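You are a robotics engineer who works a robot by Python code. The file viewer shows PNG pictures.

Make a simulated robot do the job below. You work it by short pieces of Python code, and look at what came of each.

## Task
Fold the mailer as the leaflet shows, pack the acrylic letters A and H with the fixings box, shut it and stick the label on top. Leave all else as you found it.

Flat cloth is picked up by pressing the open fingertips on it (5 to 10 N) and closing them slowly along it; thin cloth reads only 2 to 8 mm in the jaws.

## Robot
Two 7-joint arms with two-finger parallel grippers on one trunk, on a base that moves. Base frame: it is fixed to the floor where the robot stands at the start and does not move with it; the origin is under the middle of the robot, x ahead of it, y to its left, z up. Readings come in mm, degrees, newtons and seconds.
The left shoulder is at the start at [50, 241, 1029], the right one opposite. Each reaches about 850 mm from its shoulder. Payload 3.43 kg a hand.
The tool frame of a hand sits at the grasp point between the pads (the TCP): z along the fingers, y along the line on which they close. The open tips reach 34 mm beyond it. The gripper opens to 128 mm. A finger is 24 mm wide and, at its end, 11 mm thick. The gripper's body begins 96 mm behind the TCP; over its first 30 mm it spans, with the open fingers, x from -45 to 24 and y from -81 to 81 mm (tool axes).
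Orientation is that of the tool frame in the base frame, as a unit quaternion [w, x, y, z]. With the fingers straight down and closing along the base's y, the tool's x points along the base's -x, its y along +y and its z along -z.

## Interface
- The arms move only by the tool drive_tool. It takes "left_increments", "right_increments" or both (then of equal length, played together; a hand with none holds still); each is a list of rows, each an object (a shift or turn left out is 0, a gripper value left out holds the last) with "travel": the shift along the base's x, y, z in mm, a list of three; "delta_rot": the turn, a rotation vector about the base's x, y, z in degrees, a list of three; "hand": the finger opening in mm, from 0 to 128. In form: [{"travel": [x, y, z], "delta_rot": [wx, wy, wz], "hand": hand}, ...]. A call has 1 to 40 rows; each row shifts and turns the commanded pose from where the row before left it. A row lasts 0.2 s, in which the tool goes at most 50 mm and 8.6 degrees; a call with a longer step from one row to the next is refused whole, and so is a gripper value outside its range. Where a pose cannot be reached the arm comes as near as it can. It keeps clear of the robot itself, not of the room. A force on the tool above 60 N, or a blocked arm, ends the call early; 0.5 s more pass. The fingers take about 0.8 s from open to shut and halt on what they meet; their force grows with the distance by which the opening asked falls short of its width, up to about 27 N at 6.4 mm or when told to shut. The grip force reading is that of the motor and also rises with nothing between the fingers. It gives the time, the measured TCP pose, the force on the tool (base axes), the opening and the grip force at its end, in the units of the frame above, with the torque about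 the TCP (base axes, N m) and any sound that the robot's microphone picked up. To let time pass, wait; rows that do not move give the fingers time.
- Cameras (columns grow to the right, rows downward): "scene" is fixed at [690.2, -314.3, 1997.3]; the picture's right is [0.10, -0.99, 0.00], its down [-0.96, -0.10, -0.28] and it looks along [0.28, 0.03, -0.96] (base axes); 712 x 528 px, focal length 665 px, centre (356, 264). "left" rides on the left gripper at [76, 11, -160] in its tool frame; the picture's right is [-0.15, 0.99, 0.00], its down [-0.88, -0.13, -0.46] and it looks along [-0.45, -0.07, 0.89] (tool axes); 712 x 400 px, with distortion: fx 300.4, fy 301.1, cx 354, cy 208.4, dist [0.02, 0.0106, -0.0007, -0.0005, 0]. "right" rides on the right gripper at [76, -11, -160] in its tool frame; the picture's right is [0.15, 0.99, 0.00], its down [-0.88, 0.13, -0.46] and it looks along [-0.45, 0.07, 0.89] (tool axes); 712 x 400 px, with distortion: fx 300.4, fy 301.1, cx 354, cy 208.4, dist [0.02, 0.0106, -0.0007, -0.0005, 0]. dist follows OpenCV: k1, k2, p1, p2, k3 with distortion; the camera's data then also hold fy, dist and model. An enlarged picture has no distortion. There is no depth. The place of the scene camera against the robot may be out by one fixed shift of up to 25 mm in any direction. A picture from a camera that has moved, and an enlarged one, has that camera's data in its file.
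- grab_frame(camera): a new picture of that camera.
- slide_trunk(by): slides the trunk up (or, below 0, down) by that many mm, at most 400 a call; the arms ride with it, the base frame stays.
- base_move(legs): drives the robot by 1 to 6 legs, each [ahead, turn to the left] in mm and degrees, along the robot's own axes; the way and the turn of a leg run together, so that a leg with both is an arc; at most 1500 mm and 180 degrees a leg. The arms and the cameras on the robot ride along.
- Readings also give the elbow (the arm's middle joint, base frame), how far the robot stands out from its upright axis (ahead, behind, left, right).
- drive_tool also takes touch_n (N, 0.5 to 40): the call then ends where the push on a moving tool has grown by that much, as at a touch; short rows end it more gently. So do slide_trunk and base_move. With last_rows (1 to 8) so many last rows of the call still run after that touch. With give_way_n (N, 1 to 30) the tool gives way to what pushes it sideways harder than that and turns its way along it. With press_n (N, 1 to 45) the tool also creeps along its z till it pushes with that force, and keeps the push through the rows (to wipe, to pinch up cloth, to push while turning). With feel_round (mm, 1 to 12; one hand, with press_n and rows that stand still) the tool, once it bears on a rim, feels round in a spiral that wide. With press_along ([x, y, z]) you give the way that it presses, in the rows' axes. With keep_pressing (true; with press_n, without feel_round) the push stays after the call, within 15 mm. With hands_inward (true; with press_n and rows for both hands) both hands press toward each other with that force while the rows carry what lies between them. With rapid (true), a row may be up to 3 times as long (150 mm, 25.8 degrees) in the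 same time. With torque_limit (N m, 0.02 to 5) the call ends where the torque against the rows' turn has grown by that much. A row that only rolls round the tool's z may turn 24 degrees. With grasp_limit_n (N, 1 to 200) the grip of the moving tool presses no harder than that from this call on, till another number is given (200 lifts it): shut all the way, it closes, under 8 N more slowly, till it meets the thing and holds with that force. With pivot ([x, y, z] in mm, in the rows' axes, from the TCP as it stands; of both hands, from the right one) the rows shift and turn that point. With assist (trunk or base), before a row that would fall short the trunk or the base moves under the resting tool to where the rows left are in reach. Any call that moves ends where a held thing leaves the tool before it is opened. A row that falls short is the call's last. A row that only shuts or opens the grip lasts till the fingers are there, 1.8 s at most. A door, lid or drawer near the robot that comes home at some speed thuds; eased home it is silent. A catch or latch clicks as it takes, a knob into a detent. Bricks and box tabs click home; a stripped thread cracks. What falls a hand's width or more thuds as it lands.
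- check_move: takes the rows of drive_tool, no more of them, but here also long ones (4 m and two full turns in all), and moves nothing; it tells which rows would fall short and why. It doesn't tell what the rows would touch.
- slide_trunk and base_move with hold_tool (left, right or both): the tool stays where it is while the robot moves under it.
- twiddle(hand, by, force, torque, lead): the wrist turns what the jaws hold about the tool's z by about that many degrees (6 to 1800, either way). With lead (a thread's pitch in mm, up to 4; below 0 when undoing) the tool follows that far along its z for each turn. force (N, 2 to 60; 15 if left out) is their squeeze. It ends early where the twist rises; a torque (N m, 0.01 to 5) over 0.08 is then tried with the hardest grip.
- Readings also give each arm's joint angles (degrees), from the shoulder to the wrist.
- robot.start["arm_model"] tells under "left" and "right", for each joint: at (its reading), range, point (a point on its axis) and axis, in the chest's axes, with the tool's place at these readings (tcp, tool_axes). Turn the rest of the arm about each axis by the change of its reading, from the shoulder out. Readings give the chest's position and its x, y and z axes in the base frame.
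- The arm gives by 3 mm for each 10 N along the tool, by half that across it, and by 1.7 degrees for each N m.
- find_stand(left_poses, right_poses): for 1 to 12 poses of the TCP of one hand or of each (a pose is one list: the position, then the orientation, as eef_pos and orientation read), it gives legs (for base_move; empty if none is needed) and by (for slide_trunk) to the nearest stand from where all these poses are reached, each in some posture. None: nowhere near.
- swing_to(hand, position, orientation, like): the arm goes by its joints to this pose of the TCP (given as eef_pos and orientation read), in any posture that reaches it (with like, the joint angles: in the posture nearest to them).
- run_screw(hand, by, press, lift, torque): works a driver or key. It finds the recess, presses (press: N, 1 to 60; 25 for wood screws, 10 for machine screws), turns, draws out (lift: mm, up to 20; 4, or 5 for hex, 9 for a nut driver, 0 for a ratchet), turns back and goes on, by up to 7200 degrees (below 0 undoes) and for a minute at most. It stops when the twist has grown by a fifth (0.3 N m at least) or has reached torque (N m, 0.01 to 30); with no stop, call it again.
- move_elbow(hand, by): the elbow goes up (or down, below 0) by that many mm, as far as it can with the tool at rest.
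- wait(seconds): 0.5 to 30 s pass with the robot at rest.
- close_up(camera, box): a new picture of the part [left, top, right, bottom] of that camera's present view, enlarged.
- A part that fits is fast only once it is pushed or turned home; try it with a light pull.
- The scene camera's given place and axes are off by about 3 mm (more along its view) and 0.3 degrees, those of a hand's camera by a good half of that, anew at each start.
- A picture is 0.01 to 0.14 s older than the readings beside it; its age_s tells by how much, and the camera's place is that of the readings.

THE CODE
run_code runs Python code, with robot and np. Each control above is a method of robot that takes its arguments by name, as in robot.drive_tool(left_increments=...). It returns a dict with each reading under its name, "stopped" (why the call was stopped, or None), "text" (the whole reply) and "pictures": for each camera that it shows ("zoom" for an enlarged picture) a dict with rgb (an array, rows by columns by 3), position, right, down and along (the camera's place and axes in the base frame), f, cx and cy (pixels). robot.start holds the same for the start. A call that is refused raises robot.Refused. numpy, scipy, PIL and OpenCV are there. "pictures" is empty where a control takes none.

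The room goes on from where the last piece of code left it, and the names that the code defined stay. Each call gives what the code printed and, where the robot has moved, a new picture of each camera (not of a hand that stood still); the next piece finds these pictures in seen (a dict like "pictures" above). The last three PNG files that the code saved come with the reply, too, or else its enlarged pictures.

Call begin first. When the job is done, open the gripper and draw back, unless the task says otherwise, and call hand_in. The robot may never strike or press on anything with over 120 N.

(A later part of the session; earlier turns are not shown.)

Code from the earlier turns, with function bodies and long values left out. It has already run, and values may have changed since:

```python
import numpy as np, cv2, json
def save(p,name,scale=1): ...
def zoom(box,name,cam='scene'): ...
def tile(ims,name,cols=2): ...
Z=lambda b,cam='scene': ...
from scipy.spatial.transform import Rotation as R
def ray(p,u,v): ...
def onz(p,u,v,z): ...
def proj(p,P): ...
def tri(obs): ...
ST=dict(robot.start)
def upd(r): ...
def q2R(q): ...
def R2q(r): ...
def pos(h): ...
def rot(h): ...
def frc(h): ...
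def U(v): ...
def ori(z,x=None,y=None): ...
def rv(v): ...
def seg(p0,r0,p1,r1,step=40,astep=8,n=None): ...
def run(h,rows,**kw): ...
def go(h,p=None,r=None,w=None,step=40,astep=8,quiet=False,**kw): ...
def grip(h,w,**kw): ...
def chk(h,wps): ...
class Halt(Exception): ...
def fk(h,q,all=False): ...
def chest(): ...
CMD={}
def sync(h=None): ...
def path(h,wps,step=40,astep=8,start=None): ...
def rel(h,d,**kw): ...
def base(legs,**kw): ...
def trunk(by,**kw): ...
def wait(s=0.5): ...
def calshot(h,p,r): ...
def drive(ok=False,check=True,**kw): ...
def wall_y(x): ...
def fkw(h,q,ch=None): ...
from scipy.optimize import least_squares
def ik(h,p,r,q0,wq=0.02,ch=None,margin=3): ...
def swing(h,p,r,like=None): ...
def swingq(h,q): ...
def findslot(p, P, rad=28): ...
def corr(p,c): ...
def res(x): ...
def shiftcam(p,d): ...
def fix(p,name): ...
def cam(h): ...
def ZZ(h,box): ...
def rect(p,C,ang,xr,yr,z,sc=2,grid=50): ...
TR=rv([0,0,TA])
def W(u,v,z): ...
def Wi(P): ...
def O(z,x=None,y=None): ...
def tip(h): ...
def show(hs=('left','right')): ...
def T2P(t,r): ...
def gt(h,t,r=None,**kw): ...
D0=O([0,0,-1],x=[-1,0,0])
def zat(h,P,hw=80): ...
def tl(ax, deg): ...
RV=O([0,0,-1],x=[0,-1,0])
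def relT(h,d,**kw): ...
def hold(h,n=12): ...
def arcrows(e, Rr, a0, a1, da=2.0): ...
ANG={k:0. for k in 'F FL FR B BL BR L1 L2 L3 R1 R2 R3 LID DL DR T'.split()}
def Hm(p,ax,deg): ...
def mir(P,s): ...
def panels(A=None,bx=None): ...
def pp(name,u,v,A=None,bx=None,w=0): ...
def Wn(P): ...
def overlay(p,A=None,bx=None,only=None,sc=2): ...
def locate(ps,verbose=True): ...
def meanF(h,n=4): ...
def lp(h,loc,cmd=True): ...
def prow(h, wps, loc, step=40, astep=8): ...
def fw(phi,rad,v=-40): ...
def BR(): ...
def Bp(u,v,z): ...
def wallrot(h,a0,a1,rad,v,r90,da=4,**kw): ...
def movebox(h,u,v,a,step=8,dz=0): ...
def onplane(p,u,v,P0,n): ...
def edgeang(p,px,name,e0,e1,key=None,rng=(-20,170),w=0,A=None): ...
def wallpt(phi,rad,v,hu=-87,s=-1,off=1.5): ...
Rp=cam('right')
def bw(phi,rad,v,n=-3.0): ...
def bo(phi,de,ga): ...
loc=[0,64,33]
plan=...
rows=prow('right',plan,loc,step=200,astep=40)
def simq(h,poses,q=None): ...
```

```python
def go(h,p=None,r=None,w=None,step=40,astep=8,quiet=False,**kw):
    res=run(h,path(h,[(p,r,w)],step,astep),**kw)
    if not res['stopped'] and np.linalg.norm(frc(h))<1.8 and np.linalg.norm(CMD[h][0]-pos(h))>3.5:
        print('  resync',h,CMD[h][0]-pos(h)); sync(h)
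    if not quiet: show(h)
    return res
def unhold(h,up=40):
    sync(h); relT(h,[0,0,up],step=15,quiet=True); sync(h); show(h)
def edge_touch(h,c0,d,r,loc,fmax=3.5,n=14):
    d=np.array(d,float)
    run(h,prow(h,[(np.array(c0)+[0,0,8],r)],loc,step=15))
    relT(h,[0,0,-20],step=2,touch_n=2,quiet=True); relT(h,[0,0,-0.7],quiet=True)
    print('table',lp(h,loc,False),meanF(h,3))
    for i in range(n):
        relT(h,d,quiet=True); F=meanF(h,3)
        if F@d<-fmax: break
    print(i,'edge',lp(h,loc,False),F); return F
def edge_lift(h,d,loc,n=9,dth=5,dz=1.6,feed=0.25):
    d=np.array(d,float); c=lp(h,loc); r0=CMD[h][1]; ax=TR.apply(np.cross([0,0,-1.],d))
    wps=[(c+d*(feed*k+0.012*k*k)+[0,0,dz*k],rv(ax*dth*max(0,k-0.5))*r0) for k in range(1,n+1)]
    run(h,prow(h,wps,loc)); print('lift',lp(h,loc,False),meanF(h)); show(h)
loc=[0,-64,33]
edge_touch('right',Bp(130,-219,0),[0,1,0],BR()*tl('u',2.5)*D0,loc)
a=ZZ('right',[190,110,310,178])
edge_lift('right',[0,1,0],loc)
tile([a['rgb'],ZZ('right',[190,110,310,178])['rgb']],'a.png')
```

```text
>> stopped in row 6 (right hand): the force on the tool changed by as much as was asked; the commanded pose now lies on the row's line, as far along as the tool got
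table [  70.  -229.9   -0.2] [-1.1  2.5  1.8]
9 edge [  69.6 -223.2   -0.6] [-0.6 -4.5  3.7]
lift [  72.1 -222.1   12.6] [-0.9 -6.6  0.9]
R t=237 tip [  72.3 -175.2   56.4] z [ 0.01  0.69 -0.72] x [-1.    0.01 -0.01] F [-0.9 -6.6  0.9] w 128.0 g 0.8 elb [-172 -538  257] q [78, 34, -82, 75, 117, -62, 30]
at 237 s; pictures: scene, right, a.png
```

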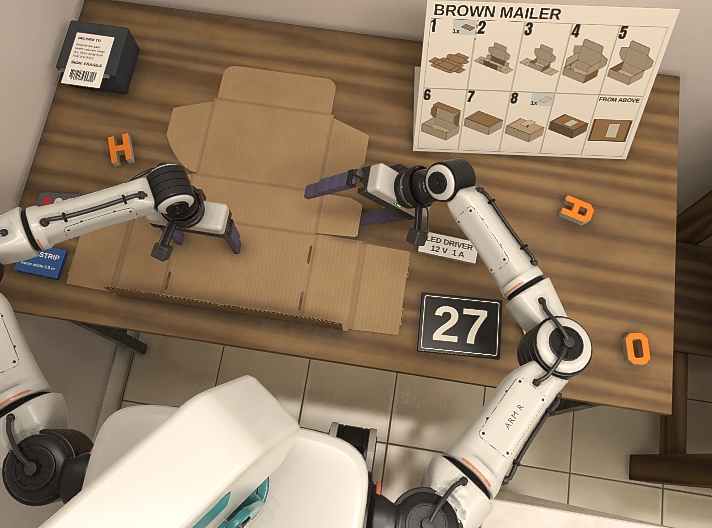

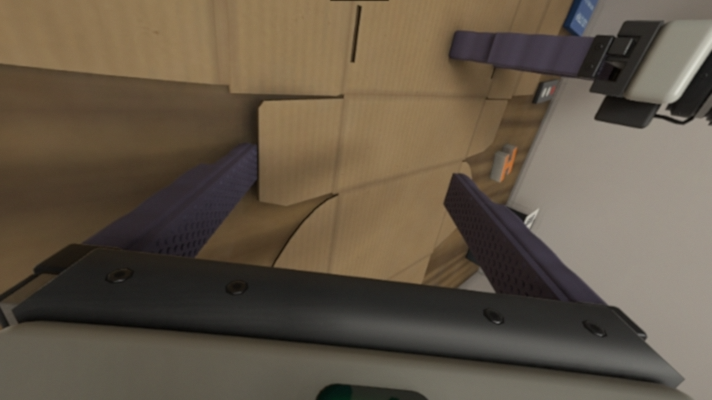

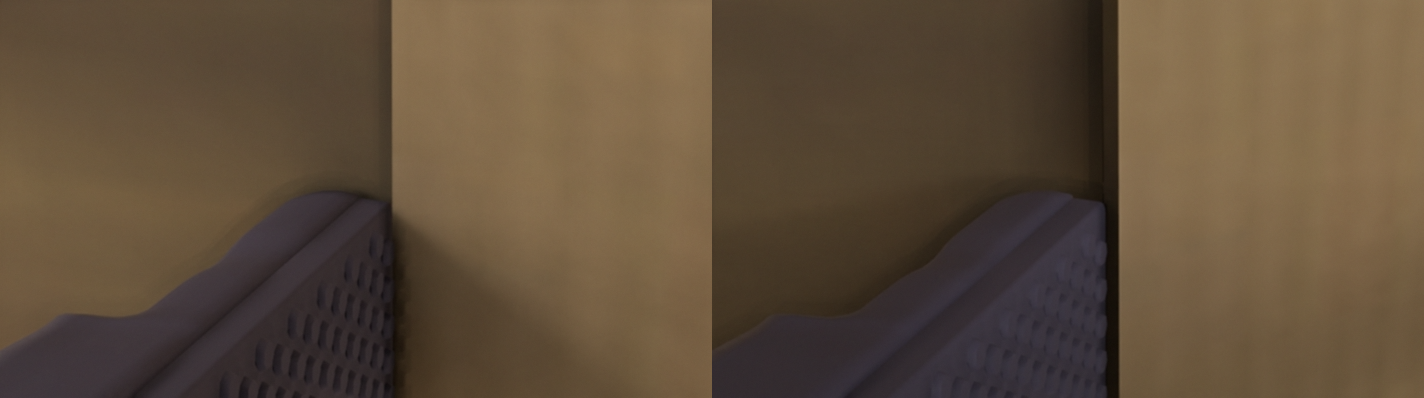

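```python
run('right',arcrows([0,-1,0],82,9,19,2.5)); print(lp('right',loc,False),meanF('right'))
run('right',arcrows([0,-1,0],82,19,28,2.5)); print(lp('right',loc,False),meanF('right'))
a=cam('right')
run('right',prow('right',[(Bp(132,-226,36),None)],loc,step=10))
run('right',prow('right',[(Bp(132,-228,14),BR()*tl('u',65)*D0)],loc,step=10)); show('right')
Rp=cam('right')
tile([overlay(a,{'BR':28},sc=1),overlay(Rp,{'BR':12},sc=1)],'a.png')
```

```text
[  71.7 -217.5   26.6] [ 0.1 -7.   2.2]
[  72.2 -212.5   38.5] [ 0.5 -6.   3.2]
R t=245 tip [  73.4 -211.3   72.7] z [ 0.01  0.91 -0.42] x [-1.    0.01 -0.  ] F [ 0.  -0.1 -0.5] w 127.7 g 0.2 elb [-209 -563  206] q [65, 40, -69, 68, 135, -66, 8]
at 245 s; pictures: scene, right, a.png
```

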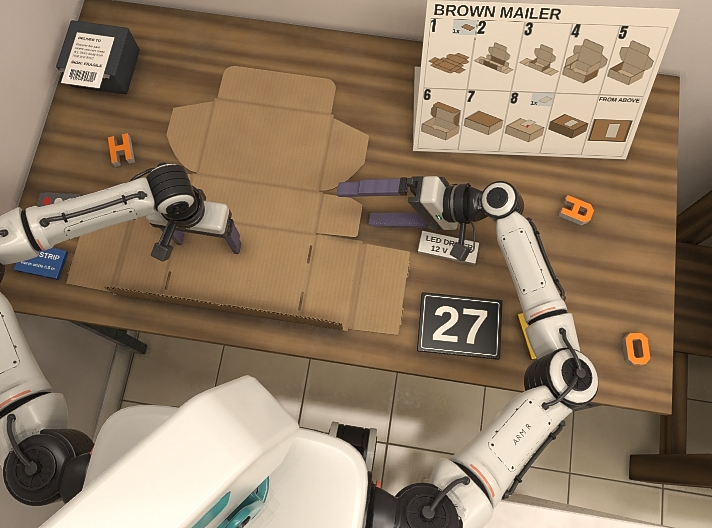

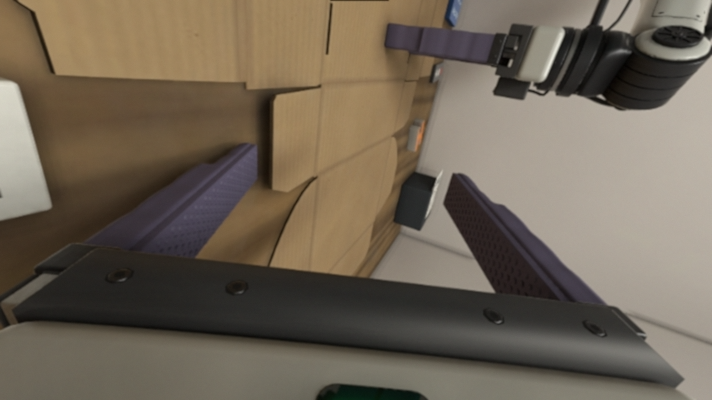

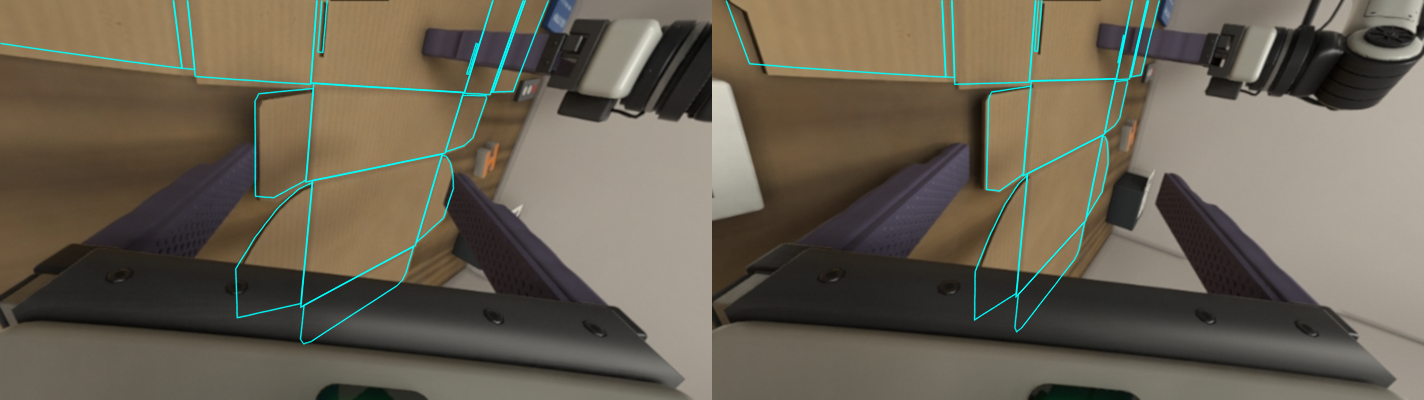

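```python
r70=BR()*tl('u',70)*D0
run('right',prow('right',[(Bp(140,-228,14),r70)],loc,step=10))
relT('right',[0,0,-10],step=2,touch_n=2,quiet=True); print(lp('right',loc,False))
relT('right',[0,0,1.5],quiet=True)
for vv in (-200,-175,-155,-140):
    c=lp('right',loc); run('right',prow('right',[(Bp(142,vv,c[2]),r70)],loc,step=5)); print(lp('right',loc,False),meanF('right'))
    if np.linalg.norm(frc('right'))>8: break
```

```text
>> stopped in row 4 (right hand): the force on the tool changed by as much as was asked; the commanded pose now lies on the row's line, as far along as the tool got
[  82.4 -239.     8.5]
[  81.1 -210.7    9.3] [-0.4  0.7 -0.3]
[  81.3 -184.6    9.3] [-0.2  1.  -1. ]
[  82.  -166.     9.8] [ 0.3 -2.  -0.7]
[  82.  -156.1    8.8] [ 0.3 -5.6 -0.2]
at 256 s; pictures: scene, right
```

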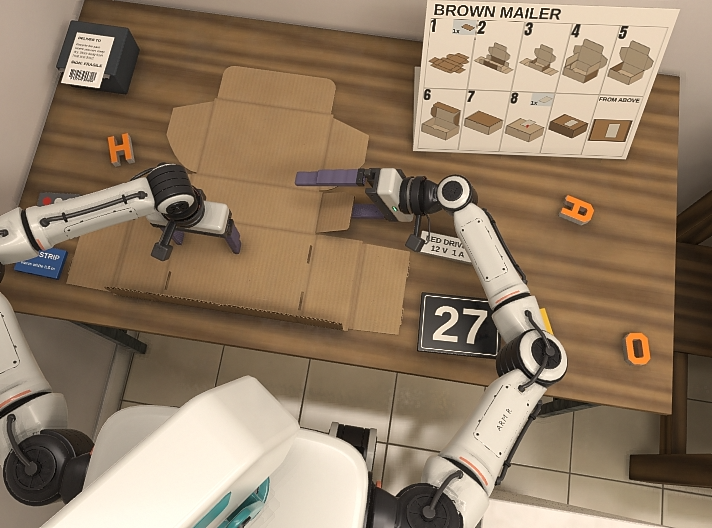

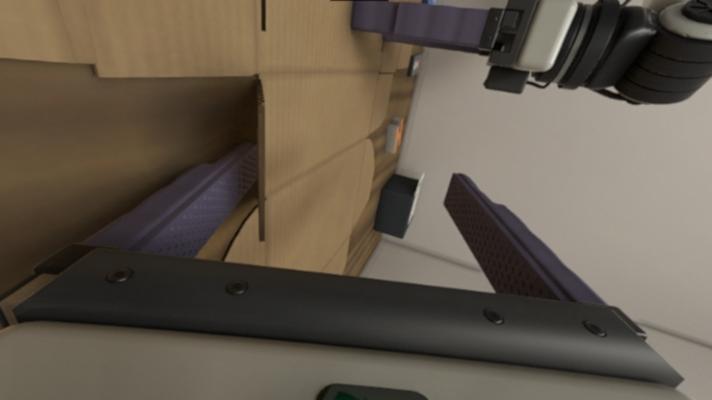

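```python
def earf(phi,al,s=-1):
    c,sn=np.cos(np.radians(phi)),np.sin(np.radians(phi)); er=np.array([c,0,sn]); n=np.array([-sn,0,c]); ev=np.array([0,s,0.]); a=np.radians(al)
    eo=ev*np.cos(a)+n*np.sin(a); en=n*np.cos(a)-ev*np.sin(a); return er,eo,en
def earpose(phi,al,rad,out,ga=0,off=-1.5,s=-1):
    er,eo,en=earf(phi,al,s); g=np.radians(ga)
    P=np.array([87,131*s,0])+er*rad+eo*out+en*off
    return Bp(*P),BR()*O(-eo*np.cos(g)-er*np.sin(g),x=-er*np.cos(g)+eo*np.sin(g))
run('right',prow('right',[earpose(0,39,55,28,off=-3.5)[:1]+(BR()*tl('u',62)*D0,),earpose(0,41,55,38,off=-3.2)],loc,step=5,astep=4)); print(lp('right',loc,False),meanF('right'))
def close_on(h,w0,w1,sgn,dw=12):
    # close while the finger on side sgn (tool y) stays where it is
    n=int(np.ceil(abs(w0-w1)/dw)); y=CMD[h][1].as_matrix()[:,1]; rows=[]
    for w in np.linspace(w0,w1,n+1)[1:]: rows+=[dict(travel=(y*sgn*(w0-w1)/n/2).tolist(),hand=float(w)),{}]
    run(h,rows); show(h)
close_on('right',128,14,-1,10)
Rp=cam('right'); tile([overlay(Rp,{'BR':41},sc=1)],'a.png',1)
```

```text
[  82.2 -171.6   20.9] [ 0.8  0.  -1.2]
R t=264 tip [  80.6 -166.5   27.2] z [ 0.    0.76 -0.66] x [-1.  0.  0.] F [-0.1 -0.3 -0.9] w 14.1 g 0.3 elb [-172 -528  236] q [74, 33, -82, 69, 123, -60, 21]
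at 264 s; pictures: scene, right, a.png
```

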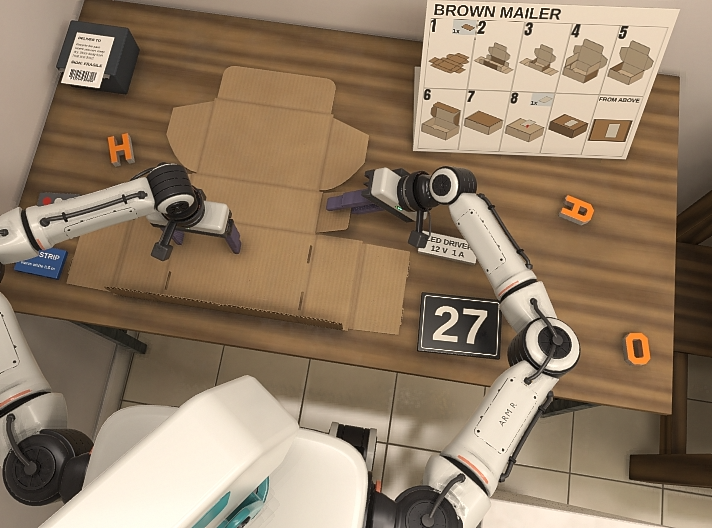

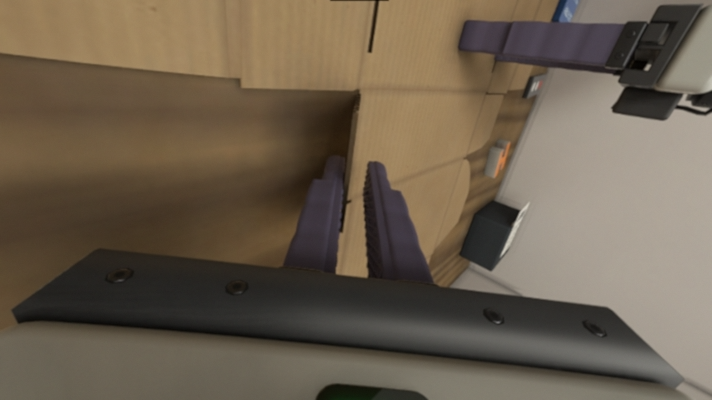

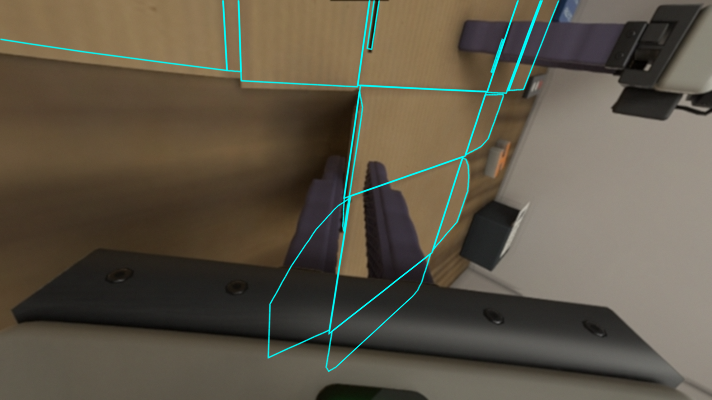

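```python
def scn(box=(130,170,370,348)): return ZZ('scene',list(box))
locate([scn(),cam('left')])
gt('right',*earpose(0,41,53,36),step=5)
grip('right',0)
def earmove(h,seq,rad,out,ga=0,s=-1,**kw):
    run(h,prow(h,[earpose(p,a,rad,out,ga,s=s) for p,a in seq],[0,0,34],step=10,astep=4),**kw); show(h); print('  torque',TR.inv().apply(ST[h+'_torque']).round(2).tolist())
earmove('right',[(p,41) for p in range(3,31,3)],53,36)
save(overlay(scn((100,40,420,350)),{'B':30,'BR':41}),'a.png')
```

```text
[(1, [-56.9, -9.5]), (2, [-56.0, -9.0]), (1, [-57.5, -8.5])]
box [-56.62, -8.96, -0.25]
R t=264 tip [  80.9 -169.5   22.3] z [ 0.    0.76 -0.66] x [-1.  0.  0.] F [-0.   0.1 -1.1] w 14.1 g 0.4 elb [-171 -529  232] q [74, 33, -82, 68, 123, -60, 20]
R t=265 tip [  80.6 -168.8   23.2] z [ 0.    0.76 -0.65] x [-1.  0. -0.] F [1.1 2.  2.2] w 2.3 g 27.1 elb [-172 -530  233] q [74, 33, -82, 68, 123, -60, 20]
R t=268 tip [  63.7 -169.1   45.6] z [ 0.32  0.75 -0.57] x [-0.87  0.   -0.49] F [ 2.5 -1.2  2.3] w 2.3 g 27.2 elb [-220 -595  243] q [74, 48, -87, 100, 102, -31, 24]
  torque [-0.03, 0.27, 0.01]
at 268 s; pictures: scene, right, a.png
```

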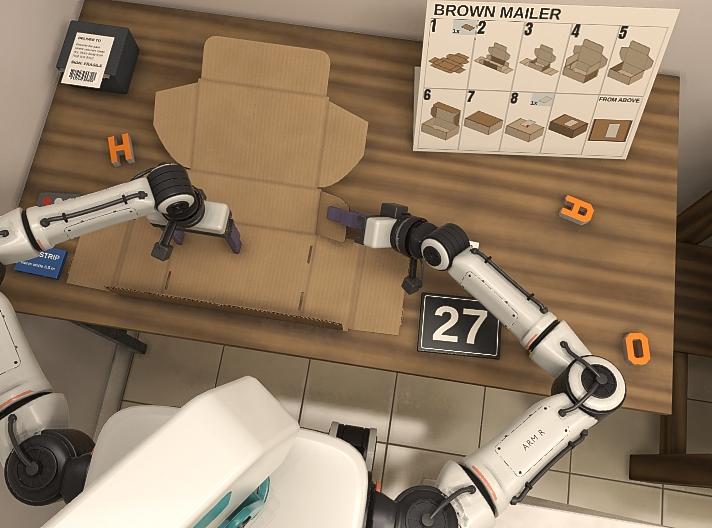

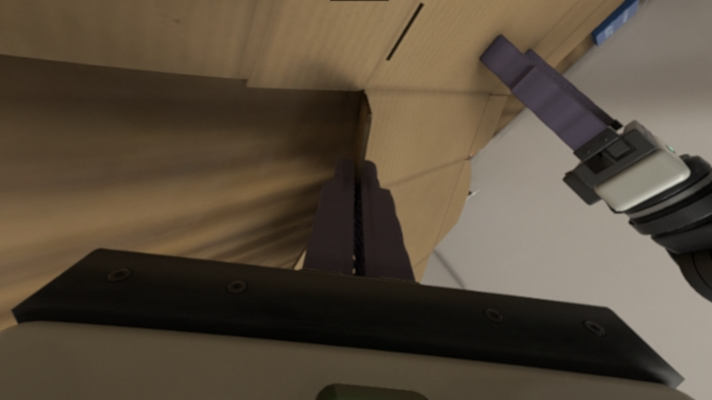

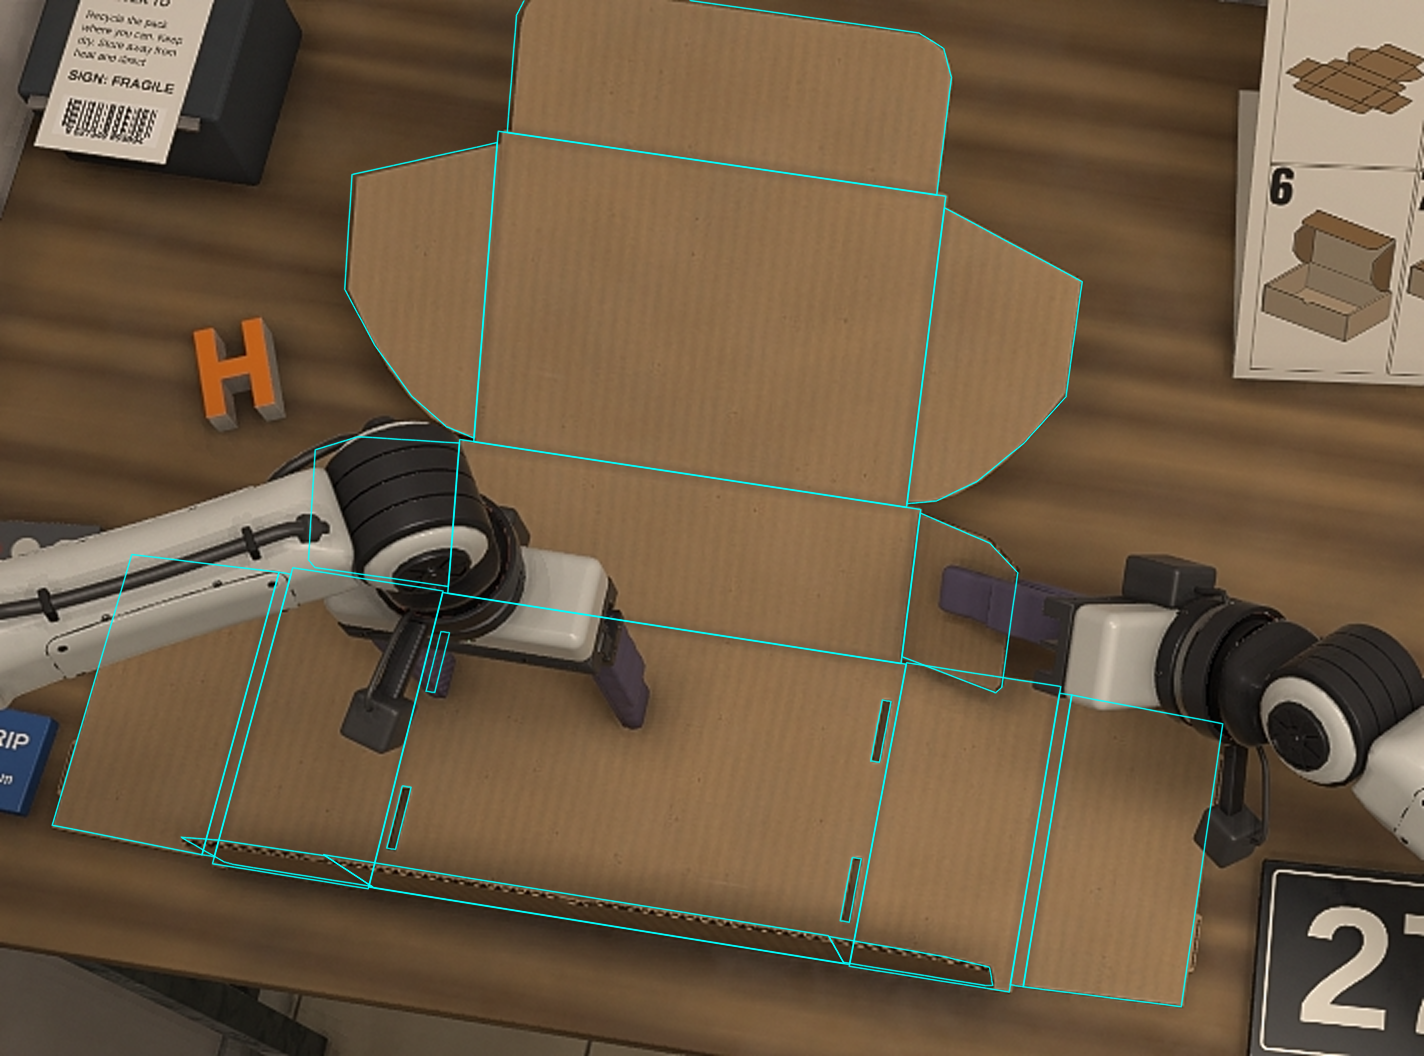

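```python
seq=[(p,41+(p-30)*0.2) for p in range(34,63,4)]
q=simq('right',[(T2P(*earpose(p,a,53,36)),earpose(p,a,53,36)[1]) for p,a in seq])
earmove('right',seq[:4],53,36)
earmove('right',seq[4:],53,36)
```

```text
[ 74  49 -89 104  92 -26  30] err 0.0 elb [-226. -601.  246.] wr [ -41. -369.  198.]
[ 73  50 -89 107  82 -24  37] err 0.1 elb [-231. -606.  244.] wr [ -56. -366.  195.]
[ 70  51 -87 110  69 -23  44] err 0.1 elb [-238. -610.  235.] wr [ -72. -363.  191.]
[ 66  52 -83 113  57 -24  51] err 0.1 elb [-247. -612.  222.] wr [ -87. -360.  186.]
[ 60  53 -79 116  46 -25  55] err 0.0 elb [-256. -614.  206.] wr [-102. -357.  179.]
[ 55  53 -75 119  36 -26  59] err 0.0 elb [-266. -614.  191.] wr [-117. -354.  171.]
[ 49  52 -71 121  27 -27  61] err 0.0 elb [-277. -613.  175.] wr [-131. -351.  162.]
[ 43  52 -68 122  18 -28  63] err 0.0 elb [-289. -611.  159.] wr [-144. -348.  152.]
R t=270 tip [  48.  -167.2   54.2] z [ 0.5   0.71 -0.49] x [-0.7   0.   -0.71] F [ 0.6 -2.4  2.2] w 2.3 g 27.0 elb [-242 -615  232] q [69, 52, -88, 113, 57, -22, 53]
  torque [0.08, 0.34, -0.05]
R t=272 tip [  31.2 -165.4   58.7] z [ 0.65  0.67 -0.35] x [-0.48  0.01 -0.88] F [2.5 2.7 0.4] w 2.3 g 27.0 elb [-282 -613  169] q [46, 52, -71, 122, 17, -27, 67]
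  torque [0.13, 0.14, -0.02]
at 272 s; pictures: scene, right
```

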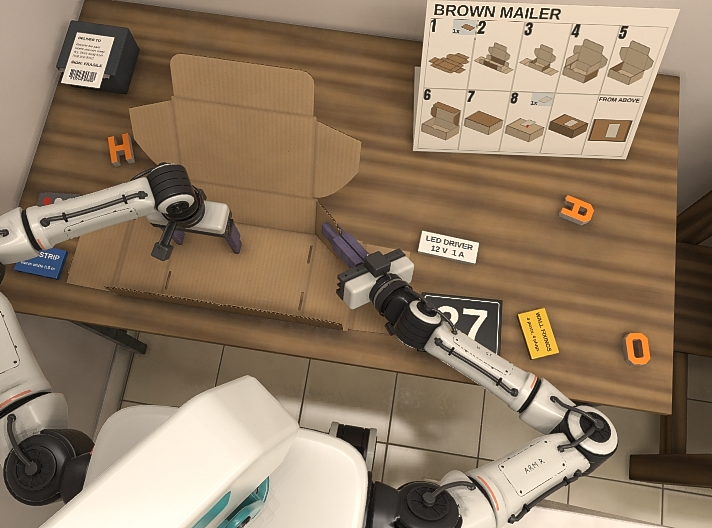

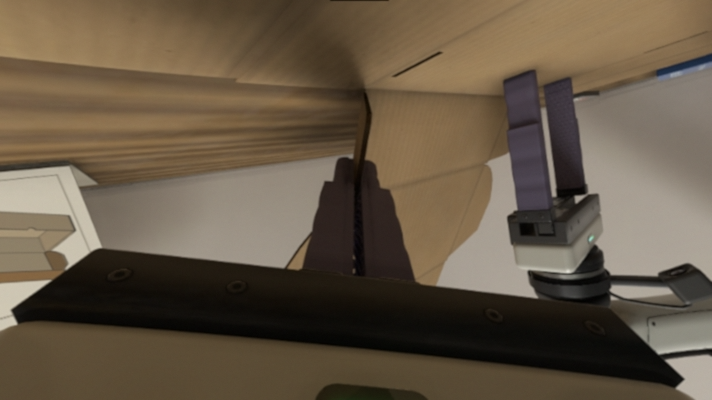

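```python
earmove('right',[(56,43),(50,38),(44,33),(39,29)],53,36)
grip('right',40)
run('right',prow('right',[earpose(39,29,53,100)],[0,0,34],step=15))
run('right',prow('right',[earpose(39,29,53+37,40+53,35)],[0,0,34],step=15)); show('right')
locate([scn()])
tile([overlay(scn((100,40,420,350)),{'B':39,'BR':29},sc=1),overlay(cam('right'),{'B':39,'BR':29},sc=1)],'a.png')
```

```text
R t=274 tip [  60.  -173.8   46.1] z [ 0.31  0.87 -0.38] x [-0.78  0.01 -0.62] F [-1.1 -1.8  2.2] w 2.3 g 26.9 elb [-184 -552  356] q [105, 36, -145, 95, 55, 30, 82]
  torque [0.22, 0.21, -0.2]
R t=274 tip [  60.3 -172.7   45.8] z [ 0.3   0.87 -0.38] x [-0.78  0.   -0.63] F [-0.8 -0.1 -0.7] w 40.5 g 0.0 elb [-184 -552  357] q [105, 36, -144, 95, 54, 30, 82]
R t=277 tip [  69.4 -222.3   90.8] z [-0.2   0.71 -0.67] x [-0.81 -0.5  -0.29] F [ 0.2 -0.4  0.8] w 40.5 g 0.1 elb [-149 -483  377] q [107, 21, -141, 54, 2, 75, 140]
[(0, [-58.0, -9.6]), (1, [-57.6, -9.9]), (2, [-56.3, -9.1])]
box [-57.06, -9.65, -0.33]
at 277 s; pictures: scene, right, a.png
```

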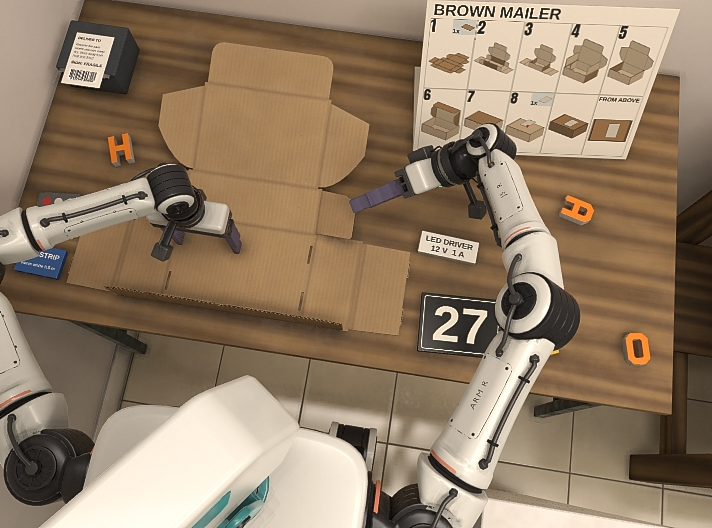

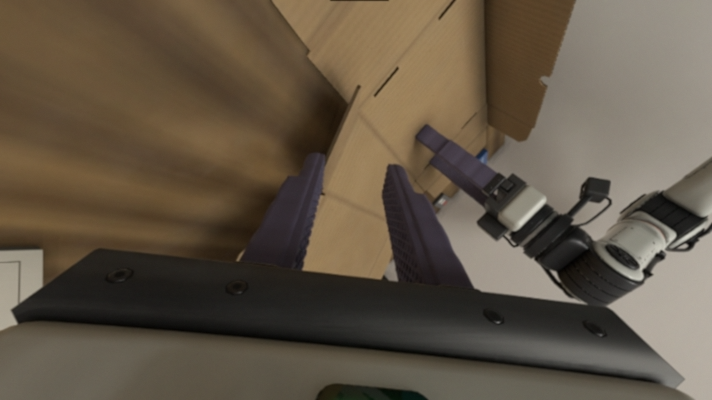

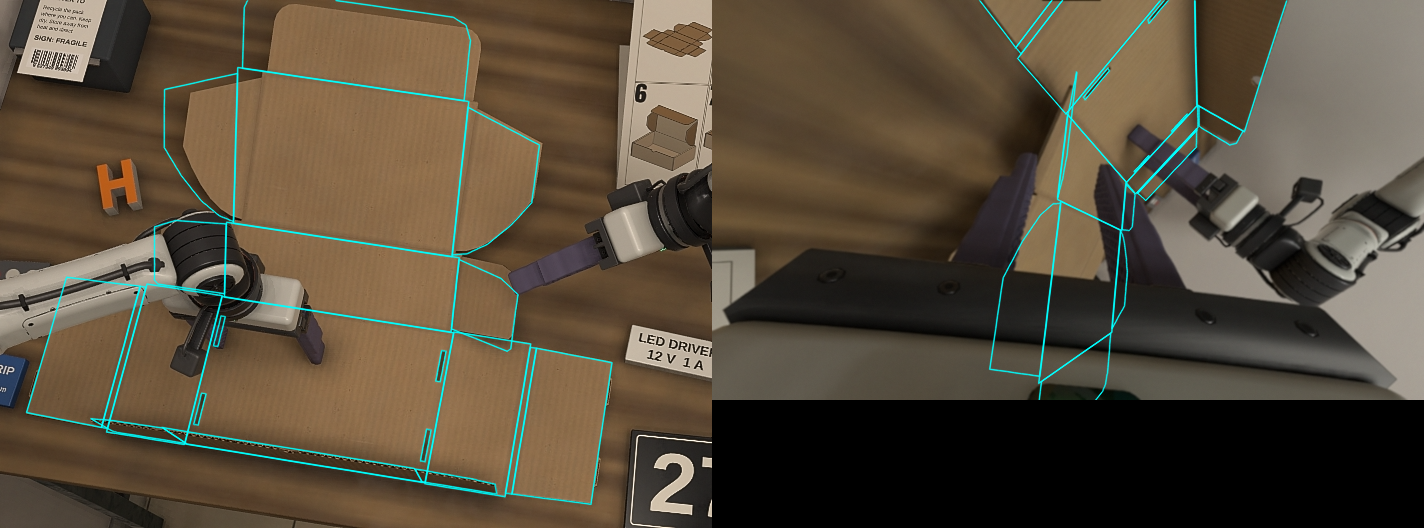

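```python
def fitang(obs,keys,A0=None,show_=True):
    A0={**ANG,**(A0 or {})}
    def f(x):
        A={**A0,**dict(zip(keys,x))}
        return np.concatenate([proj(p,Wn(pp(n,u,v,A)))[0]-np.array(px) for p,px,n,u,v in obs])
    s=least_squares(f,[A0[k] for k in keys]); A=dict(zip(keys,np.round(s.x,1).tolist())); print(A,s.fun); return A
Sp=scn((100,40,420,350)); Rp=cam('right')
A=fitang([(Sp,(191,94),'DL',310,202),(Sp,(477,103),'LID',344,-123),(Rp,(359,86),'BR',92,-211)],['B','BR'],{'B':20,'BR':29})
ANG.update(A)
tile([overlay(Sp,sc=1),overlay(Rp,sc=1)],'a.png')
seq=[(20,30),(40,28),(60,20),(75,10),(88,0),(110,0),(130,0)]
q=simq('right',[(T2P(*earpose(p,a,55,40,35)),earpose(p,a,55,40,35)[1]) for p,a in seq])
print(robot.check_move(right_increments=prow('right',[earpose(p,a,55,40,35) for p,a in seq],[0,0,34],step=100,astep=20))['text'])
```

```text
{'B': 19.4, 'BR': 29.0} [-1.1 -2.8  1.  -0.3 -1.4  3. ]
[  83    2 -139    8    7  100  153] err 9.4 elb [-129. -375.  250.] wr [ 167. -371.  197.]
[ 103   19 -139   59    2   65  138] err 0.0 elb [-143. -469.  358.] wr [ 111. -373.  228.]
[ 107   31 -135   79   -3   47  120] err 0.0 elb [-169. -524.  370.] wr [  57. -387.  226.]
[ 103   36 -129   83   -7   44  103] err 0.0 elb [-180. -549.  353.] wr [  40. -399.  214.]
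[ 101   39 -125   84  -11   45   89] err 0.0 elb [-185. -559.  340.] wr [  37. -402.  210.]
[ 100   49 -124  104  -21   21   76] err 0.0 elb [-222. -602.  332.] wr [ -43. -402.  198.]
[  89   57 -117  116  -32    4   61] err 0.0 elb [-253. -629.  292.] wr [-106. -402.  162.]
right hand would fall short: row 1 (row 1: the arm is stretched; short by 16.0 mm and 4.0 degrees; another posture of the arm reaches the last pose; with assist the robot looks for a place from which the rows are in reach)
at 277 s; pictures: scene, a.png
```

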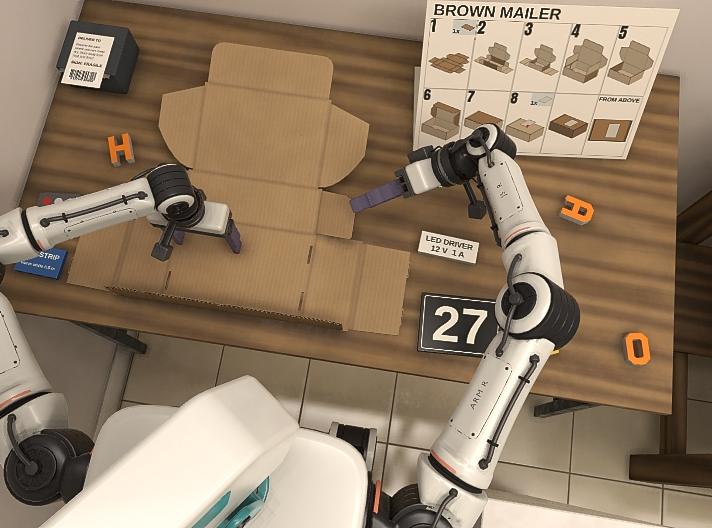

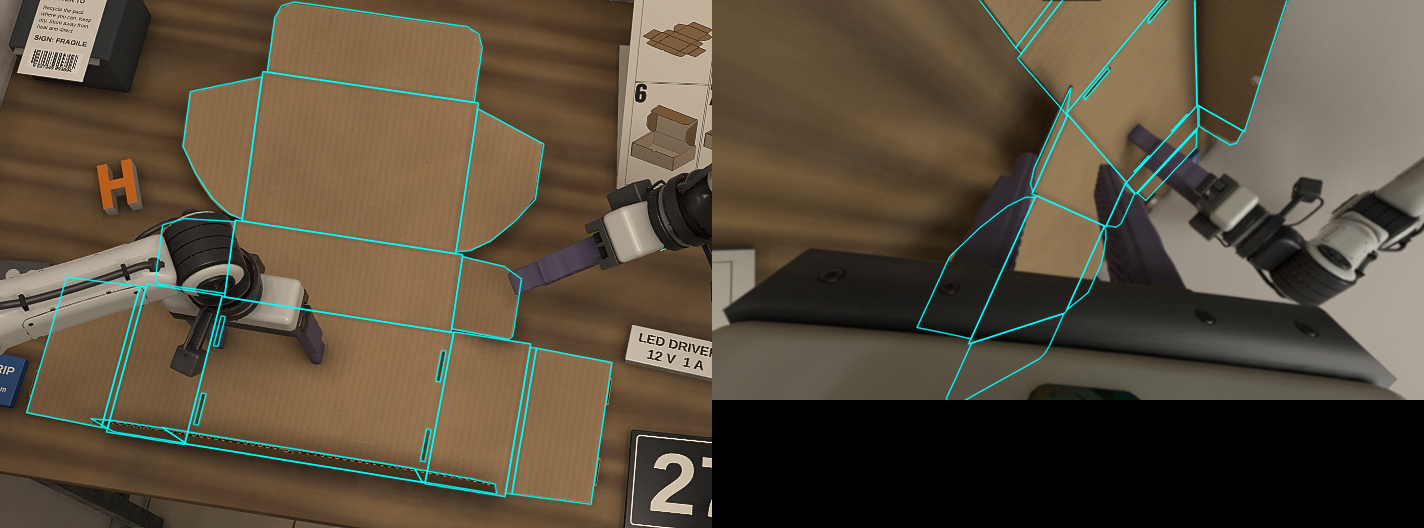

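```python
ga=32
rA=earpose(29,29,0,0,ga)[1]; zA=(TR.inv()*rA).as_matrix()[:,2]
pA=earpose(21,29,56,40)[0]
wps=[(pA-62*zA,rA,56),(pA,rA)]
q=simq('right',[(T2P(w[0],w[1]),w[1]) for w in wps])
run('right',prow('right',wps[:1],[0,0,34],step=15)); show('right')
a=cam('right')
run('right',prow('right',wps[1:],[0,0,34],step=10)); show('right')
tile([overlay(a,sc=1),overlay(cam('right'),sc=1)],'a.png')
```

```text
[  95   14 -139   29    6   90  145] err 0.1 elb [-130. -439.  314.] wr [ 161. -424.  242.]
[  94   13 -139   39    6   79  144] err 0.0 elb [-129. -434.  313.] wr [ 145. -378.  203.]
R t=278 tip [  89.5 -222.9   75.4] z [-0.26  0.74 -0.62] x [-0.87 -0.46 -0.18] F [ 0.2 -0.4 -0.5] w 56.2 g 0.0 elb [-132 -444  312] q [94, 14, -134, 29, 1, 90, 146]
R t=280 tip [  73.4 -177.5   35.3] z [-0.26  0.74 -0.62] x [-0.87 -0.46 -0.18] F [-0.2 -0.4 -0.5] w 56.2 g 0.0 elb [-129 -443  299] q [93, 15, -130, 40, -3, 79, 148]
at 280 s; pictures: scene, right, a.png
```

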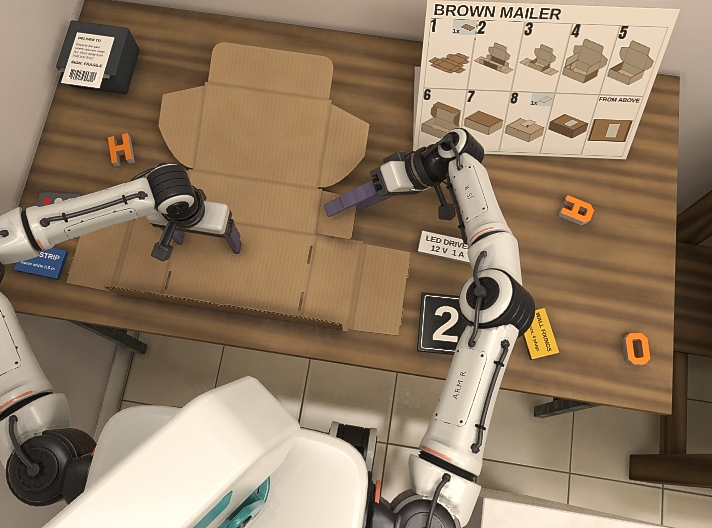

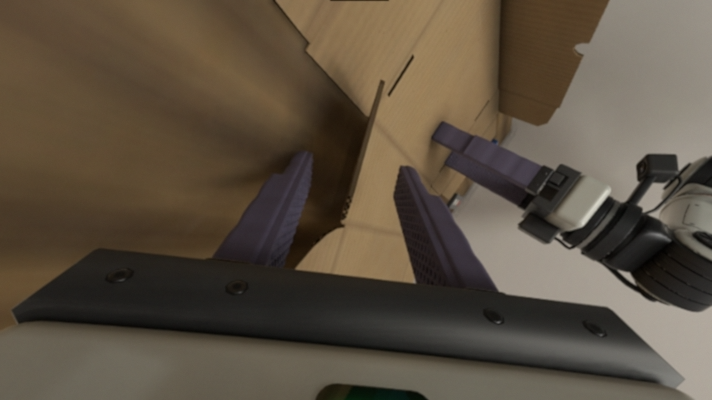

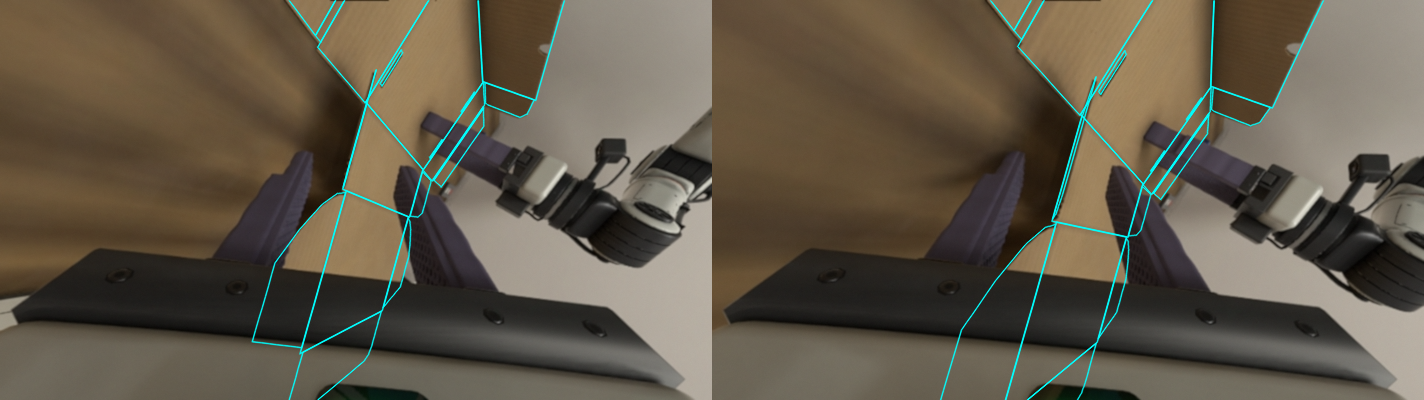

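```python
gt('right',*earpose(29,29,54,34,ga),step=5)
grip('right',0)
earmove('right',[(35,29),(42,28),(50,25),(56,22)],54,34,ga)
earmove('right',[(62,18),(68,13),(74,8),(80,3)],54,34,ga)
save(overlay(scn((100,40,420,350)),{'B':80,'BR':3}),'a.png')
```

```text
R t=281 tip [  67.2 -171.8   36.8] z [-0.26  0.74 -0.62] x [-0.87 -0.46 -0.18] F [-0.2 -0.4  0.1] w 56.2 g 0.1 elb [-133 -449  307] q [94, 16, -129, 44, -4, 76, 149]
R t=282 tip [  68.6 -172.8   39.2] z [-0.26  0.75 -0.61] x [-0.87 -0.45 -0.18] F [ 1.2 -1.1  1.9] w 2.0 g 27.5 elb [-133 -449  307] q [94, 16, -129, 43, -4, 77, 149]
R t=284 tip [  50.9 -174.1   49.3] z [-0.02  0.79 -0.62] x [-0.65 -0.48 -0.59] F [ 0.8 -3.6 -3.1] w 2.0 g 26.9 elb [-173 -543  334] q [100, 34, -123, 78, -15, 47, 132]
  torque [0.13, 0.14, -0.44]
R t=286 tip [  40.4 -176.6   52.2] z [-0.03  0.85 -0.52] x [-0.18 -0.52 -0.83] F [ 2.6 -6.4 -3.7] w 2.0 g 26.4 elb [-184 -563  299] q [91, 40, -112, 79, -19, 49, 101]
  torque [0.52, 0.14, -0.33]
at 286 s; pictures: scene, right, a.png
```

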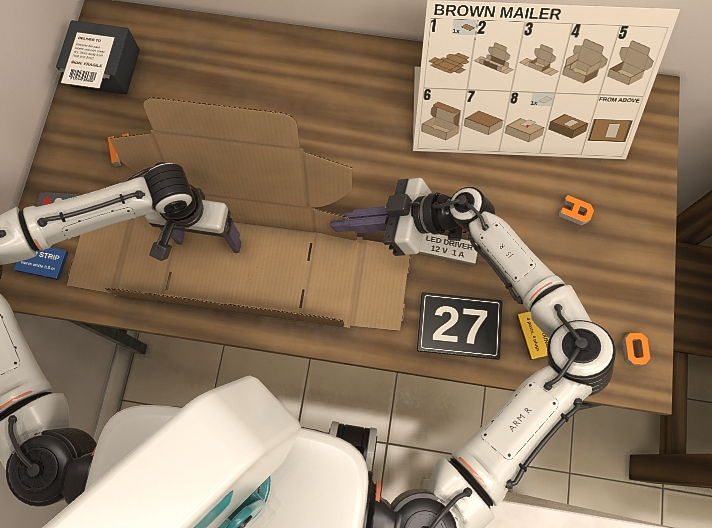

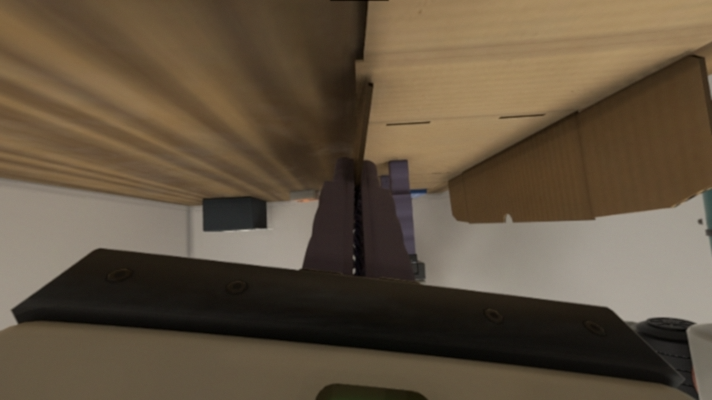

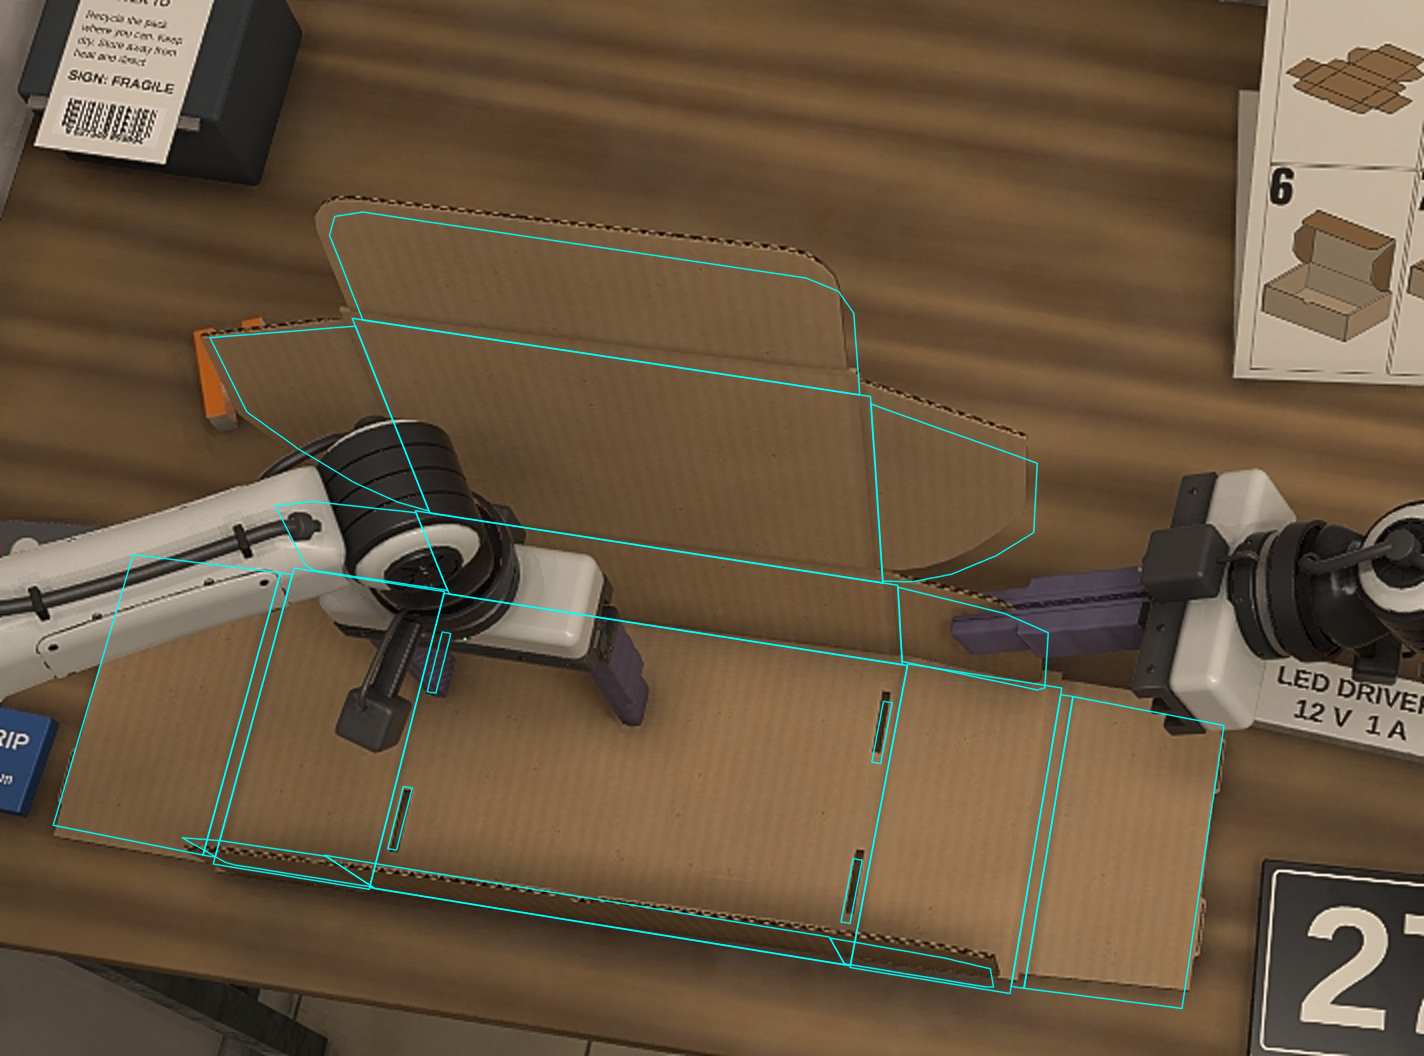

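```python
unhold('left',110); show('right')
gt('left',[-90,150,150],D0,w=0); gt('left',[-100,215,190],D0)
for i in range(5):
    F=meanF('right')
    if F[2]>1.2: break
    relT('right',[0,0,-1.5],quiet=True)
print(i,F); show('right')
locate([scn(),cam('left')])
save(overlay(scn((100,40,420,350)),{'B':80,'BR':3}),'a.png')
```

```text
resync left [ 0.7 -1.6 10.5]
L t=288 tip [-19.1  57.5 101.8] z [ 0. -0. -1.] x [-1.    0.01 -0.  ] F [0.1 0.2 0.5] w 99.9 g 0.0 elb [-197  301  359] q [104, 43, -96, 100, 101, -92, 57]
R t=288 tip [  40.  -175.7   52.7] z [-0.05  0.85 -0.52] x [-0.19 -0.52 -0.83] F [1.  0.8 1.3] w 2.0 g 26.9 elb [-183 -561  297] q [91, 40, -112, 79, -19, 50, 101]
L t=290 tip [-91.6 147.8 148.2] z [ 0.  0. -1.] x [-1.   -0.01 -0.  ] F [ 0.7 -0.1 -0.2] w 0.2 g 18.7 elb [-283  373  357] q [110, 63, -92, 115, 105, -101, 54]
  resync left [2.2 3.8 0.4]
L t=290 tip [-102.   210.9  189.6] z [ 0. -0. -1.] x [-1.   -0.01 -0.  ] F [-0.1  0.4  0.9] w 0.2 g 19.0 elb [-321  388  354] q [117, 70, -91, 110, 107, -109, 43]
1 [ 0.1 -0.8  1.4]
R t=293 tip [  37.2 -174.8   51.2] z [-0.04  0.85 -0.52] x [-0.18 -0.52 -0.83] F [ 0.1 -0.8  1.4] w 2.0 g 27.4 elb [-185 -561  298] q [91, 40, -112, 79, -19, 50, 100]
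[(0, [-56.4, -8.7]), (1, [-55.8, -6.4]), (2, [-63.9, -8.7]), (3, [-60.3, -6.3]), (0, [-58.0, -9.2]), (1, [-56.6, -7.3]), (2, [-65.1, -8.0]), (3, [-62.9, -5.8])]
box [-59.87, -7.55, 1.42]
at 293 s; pictures: scene, left, a.png
```

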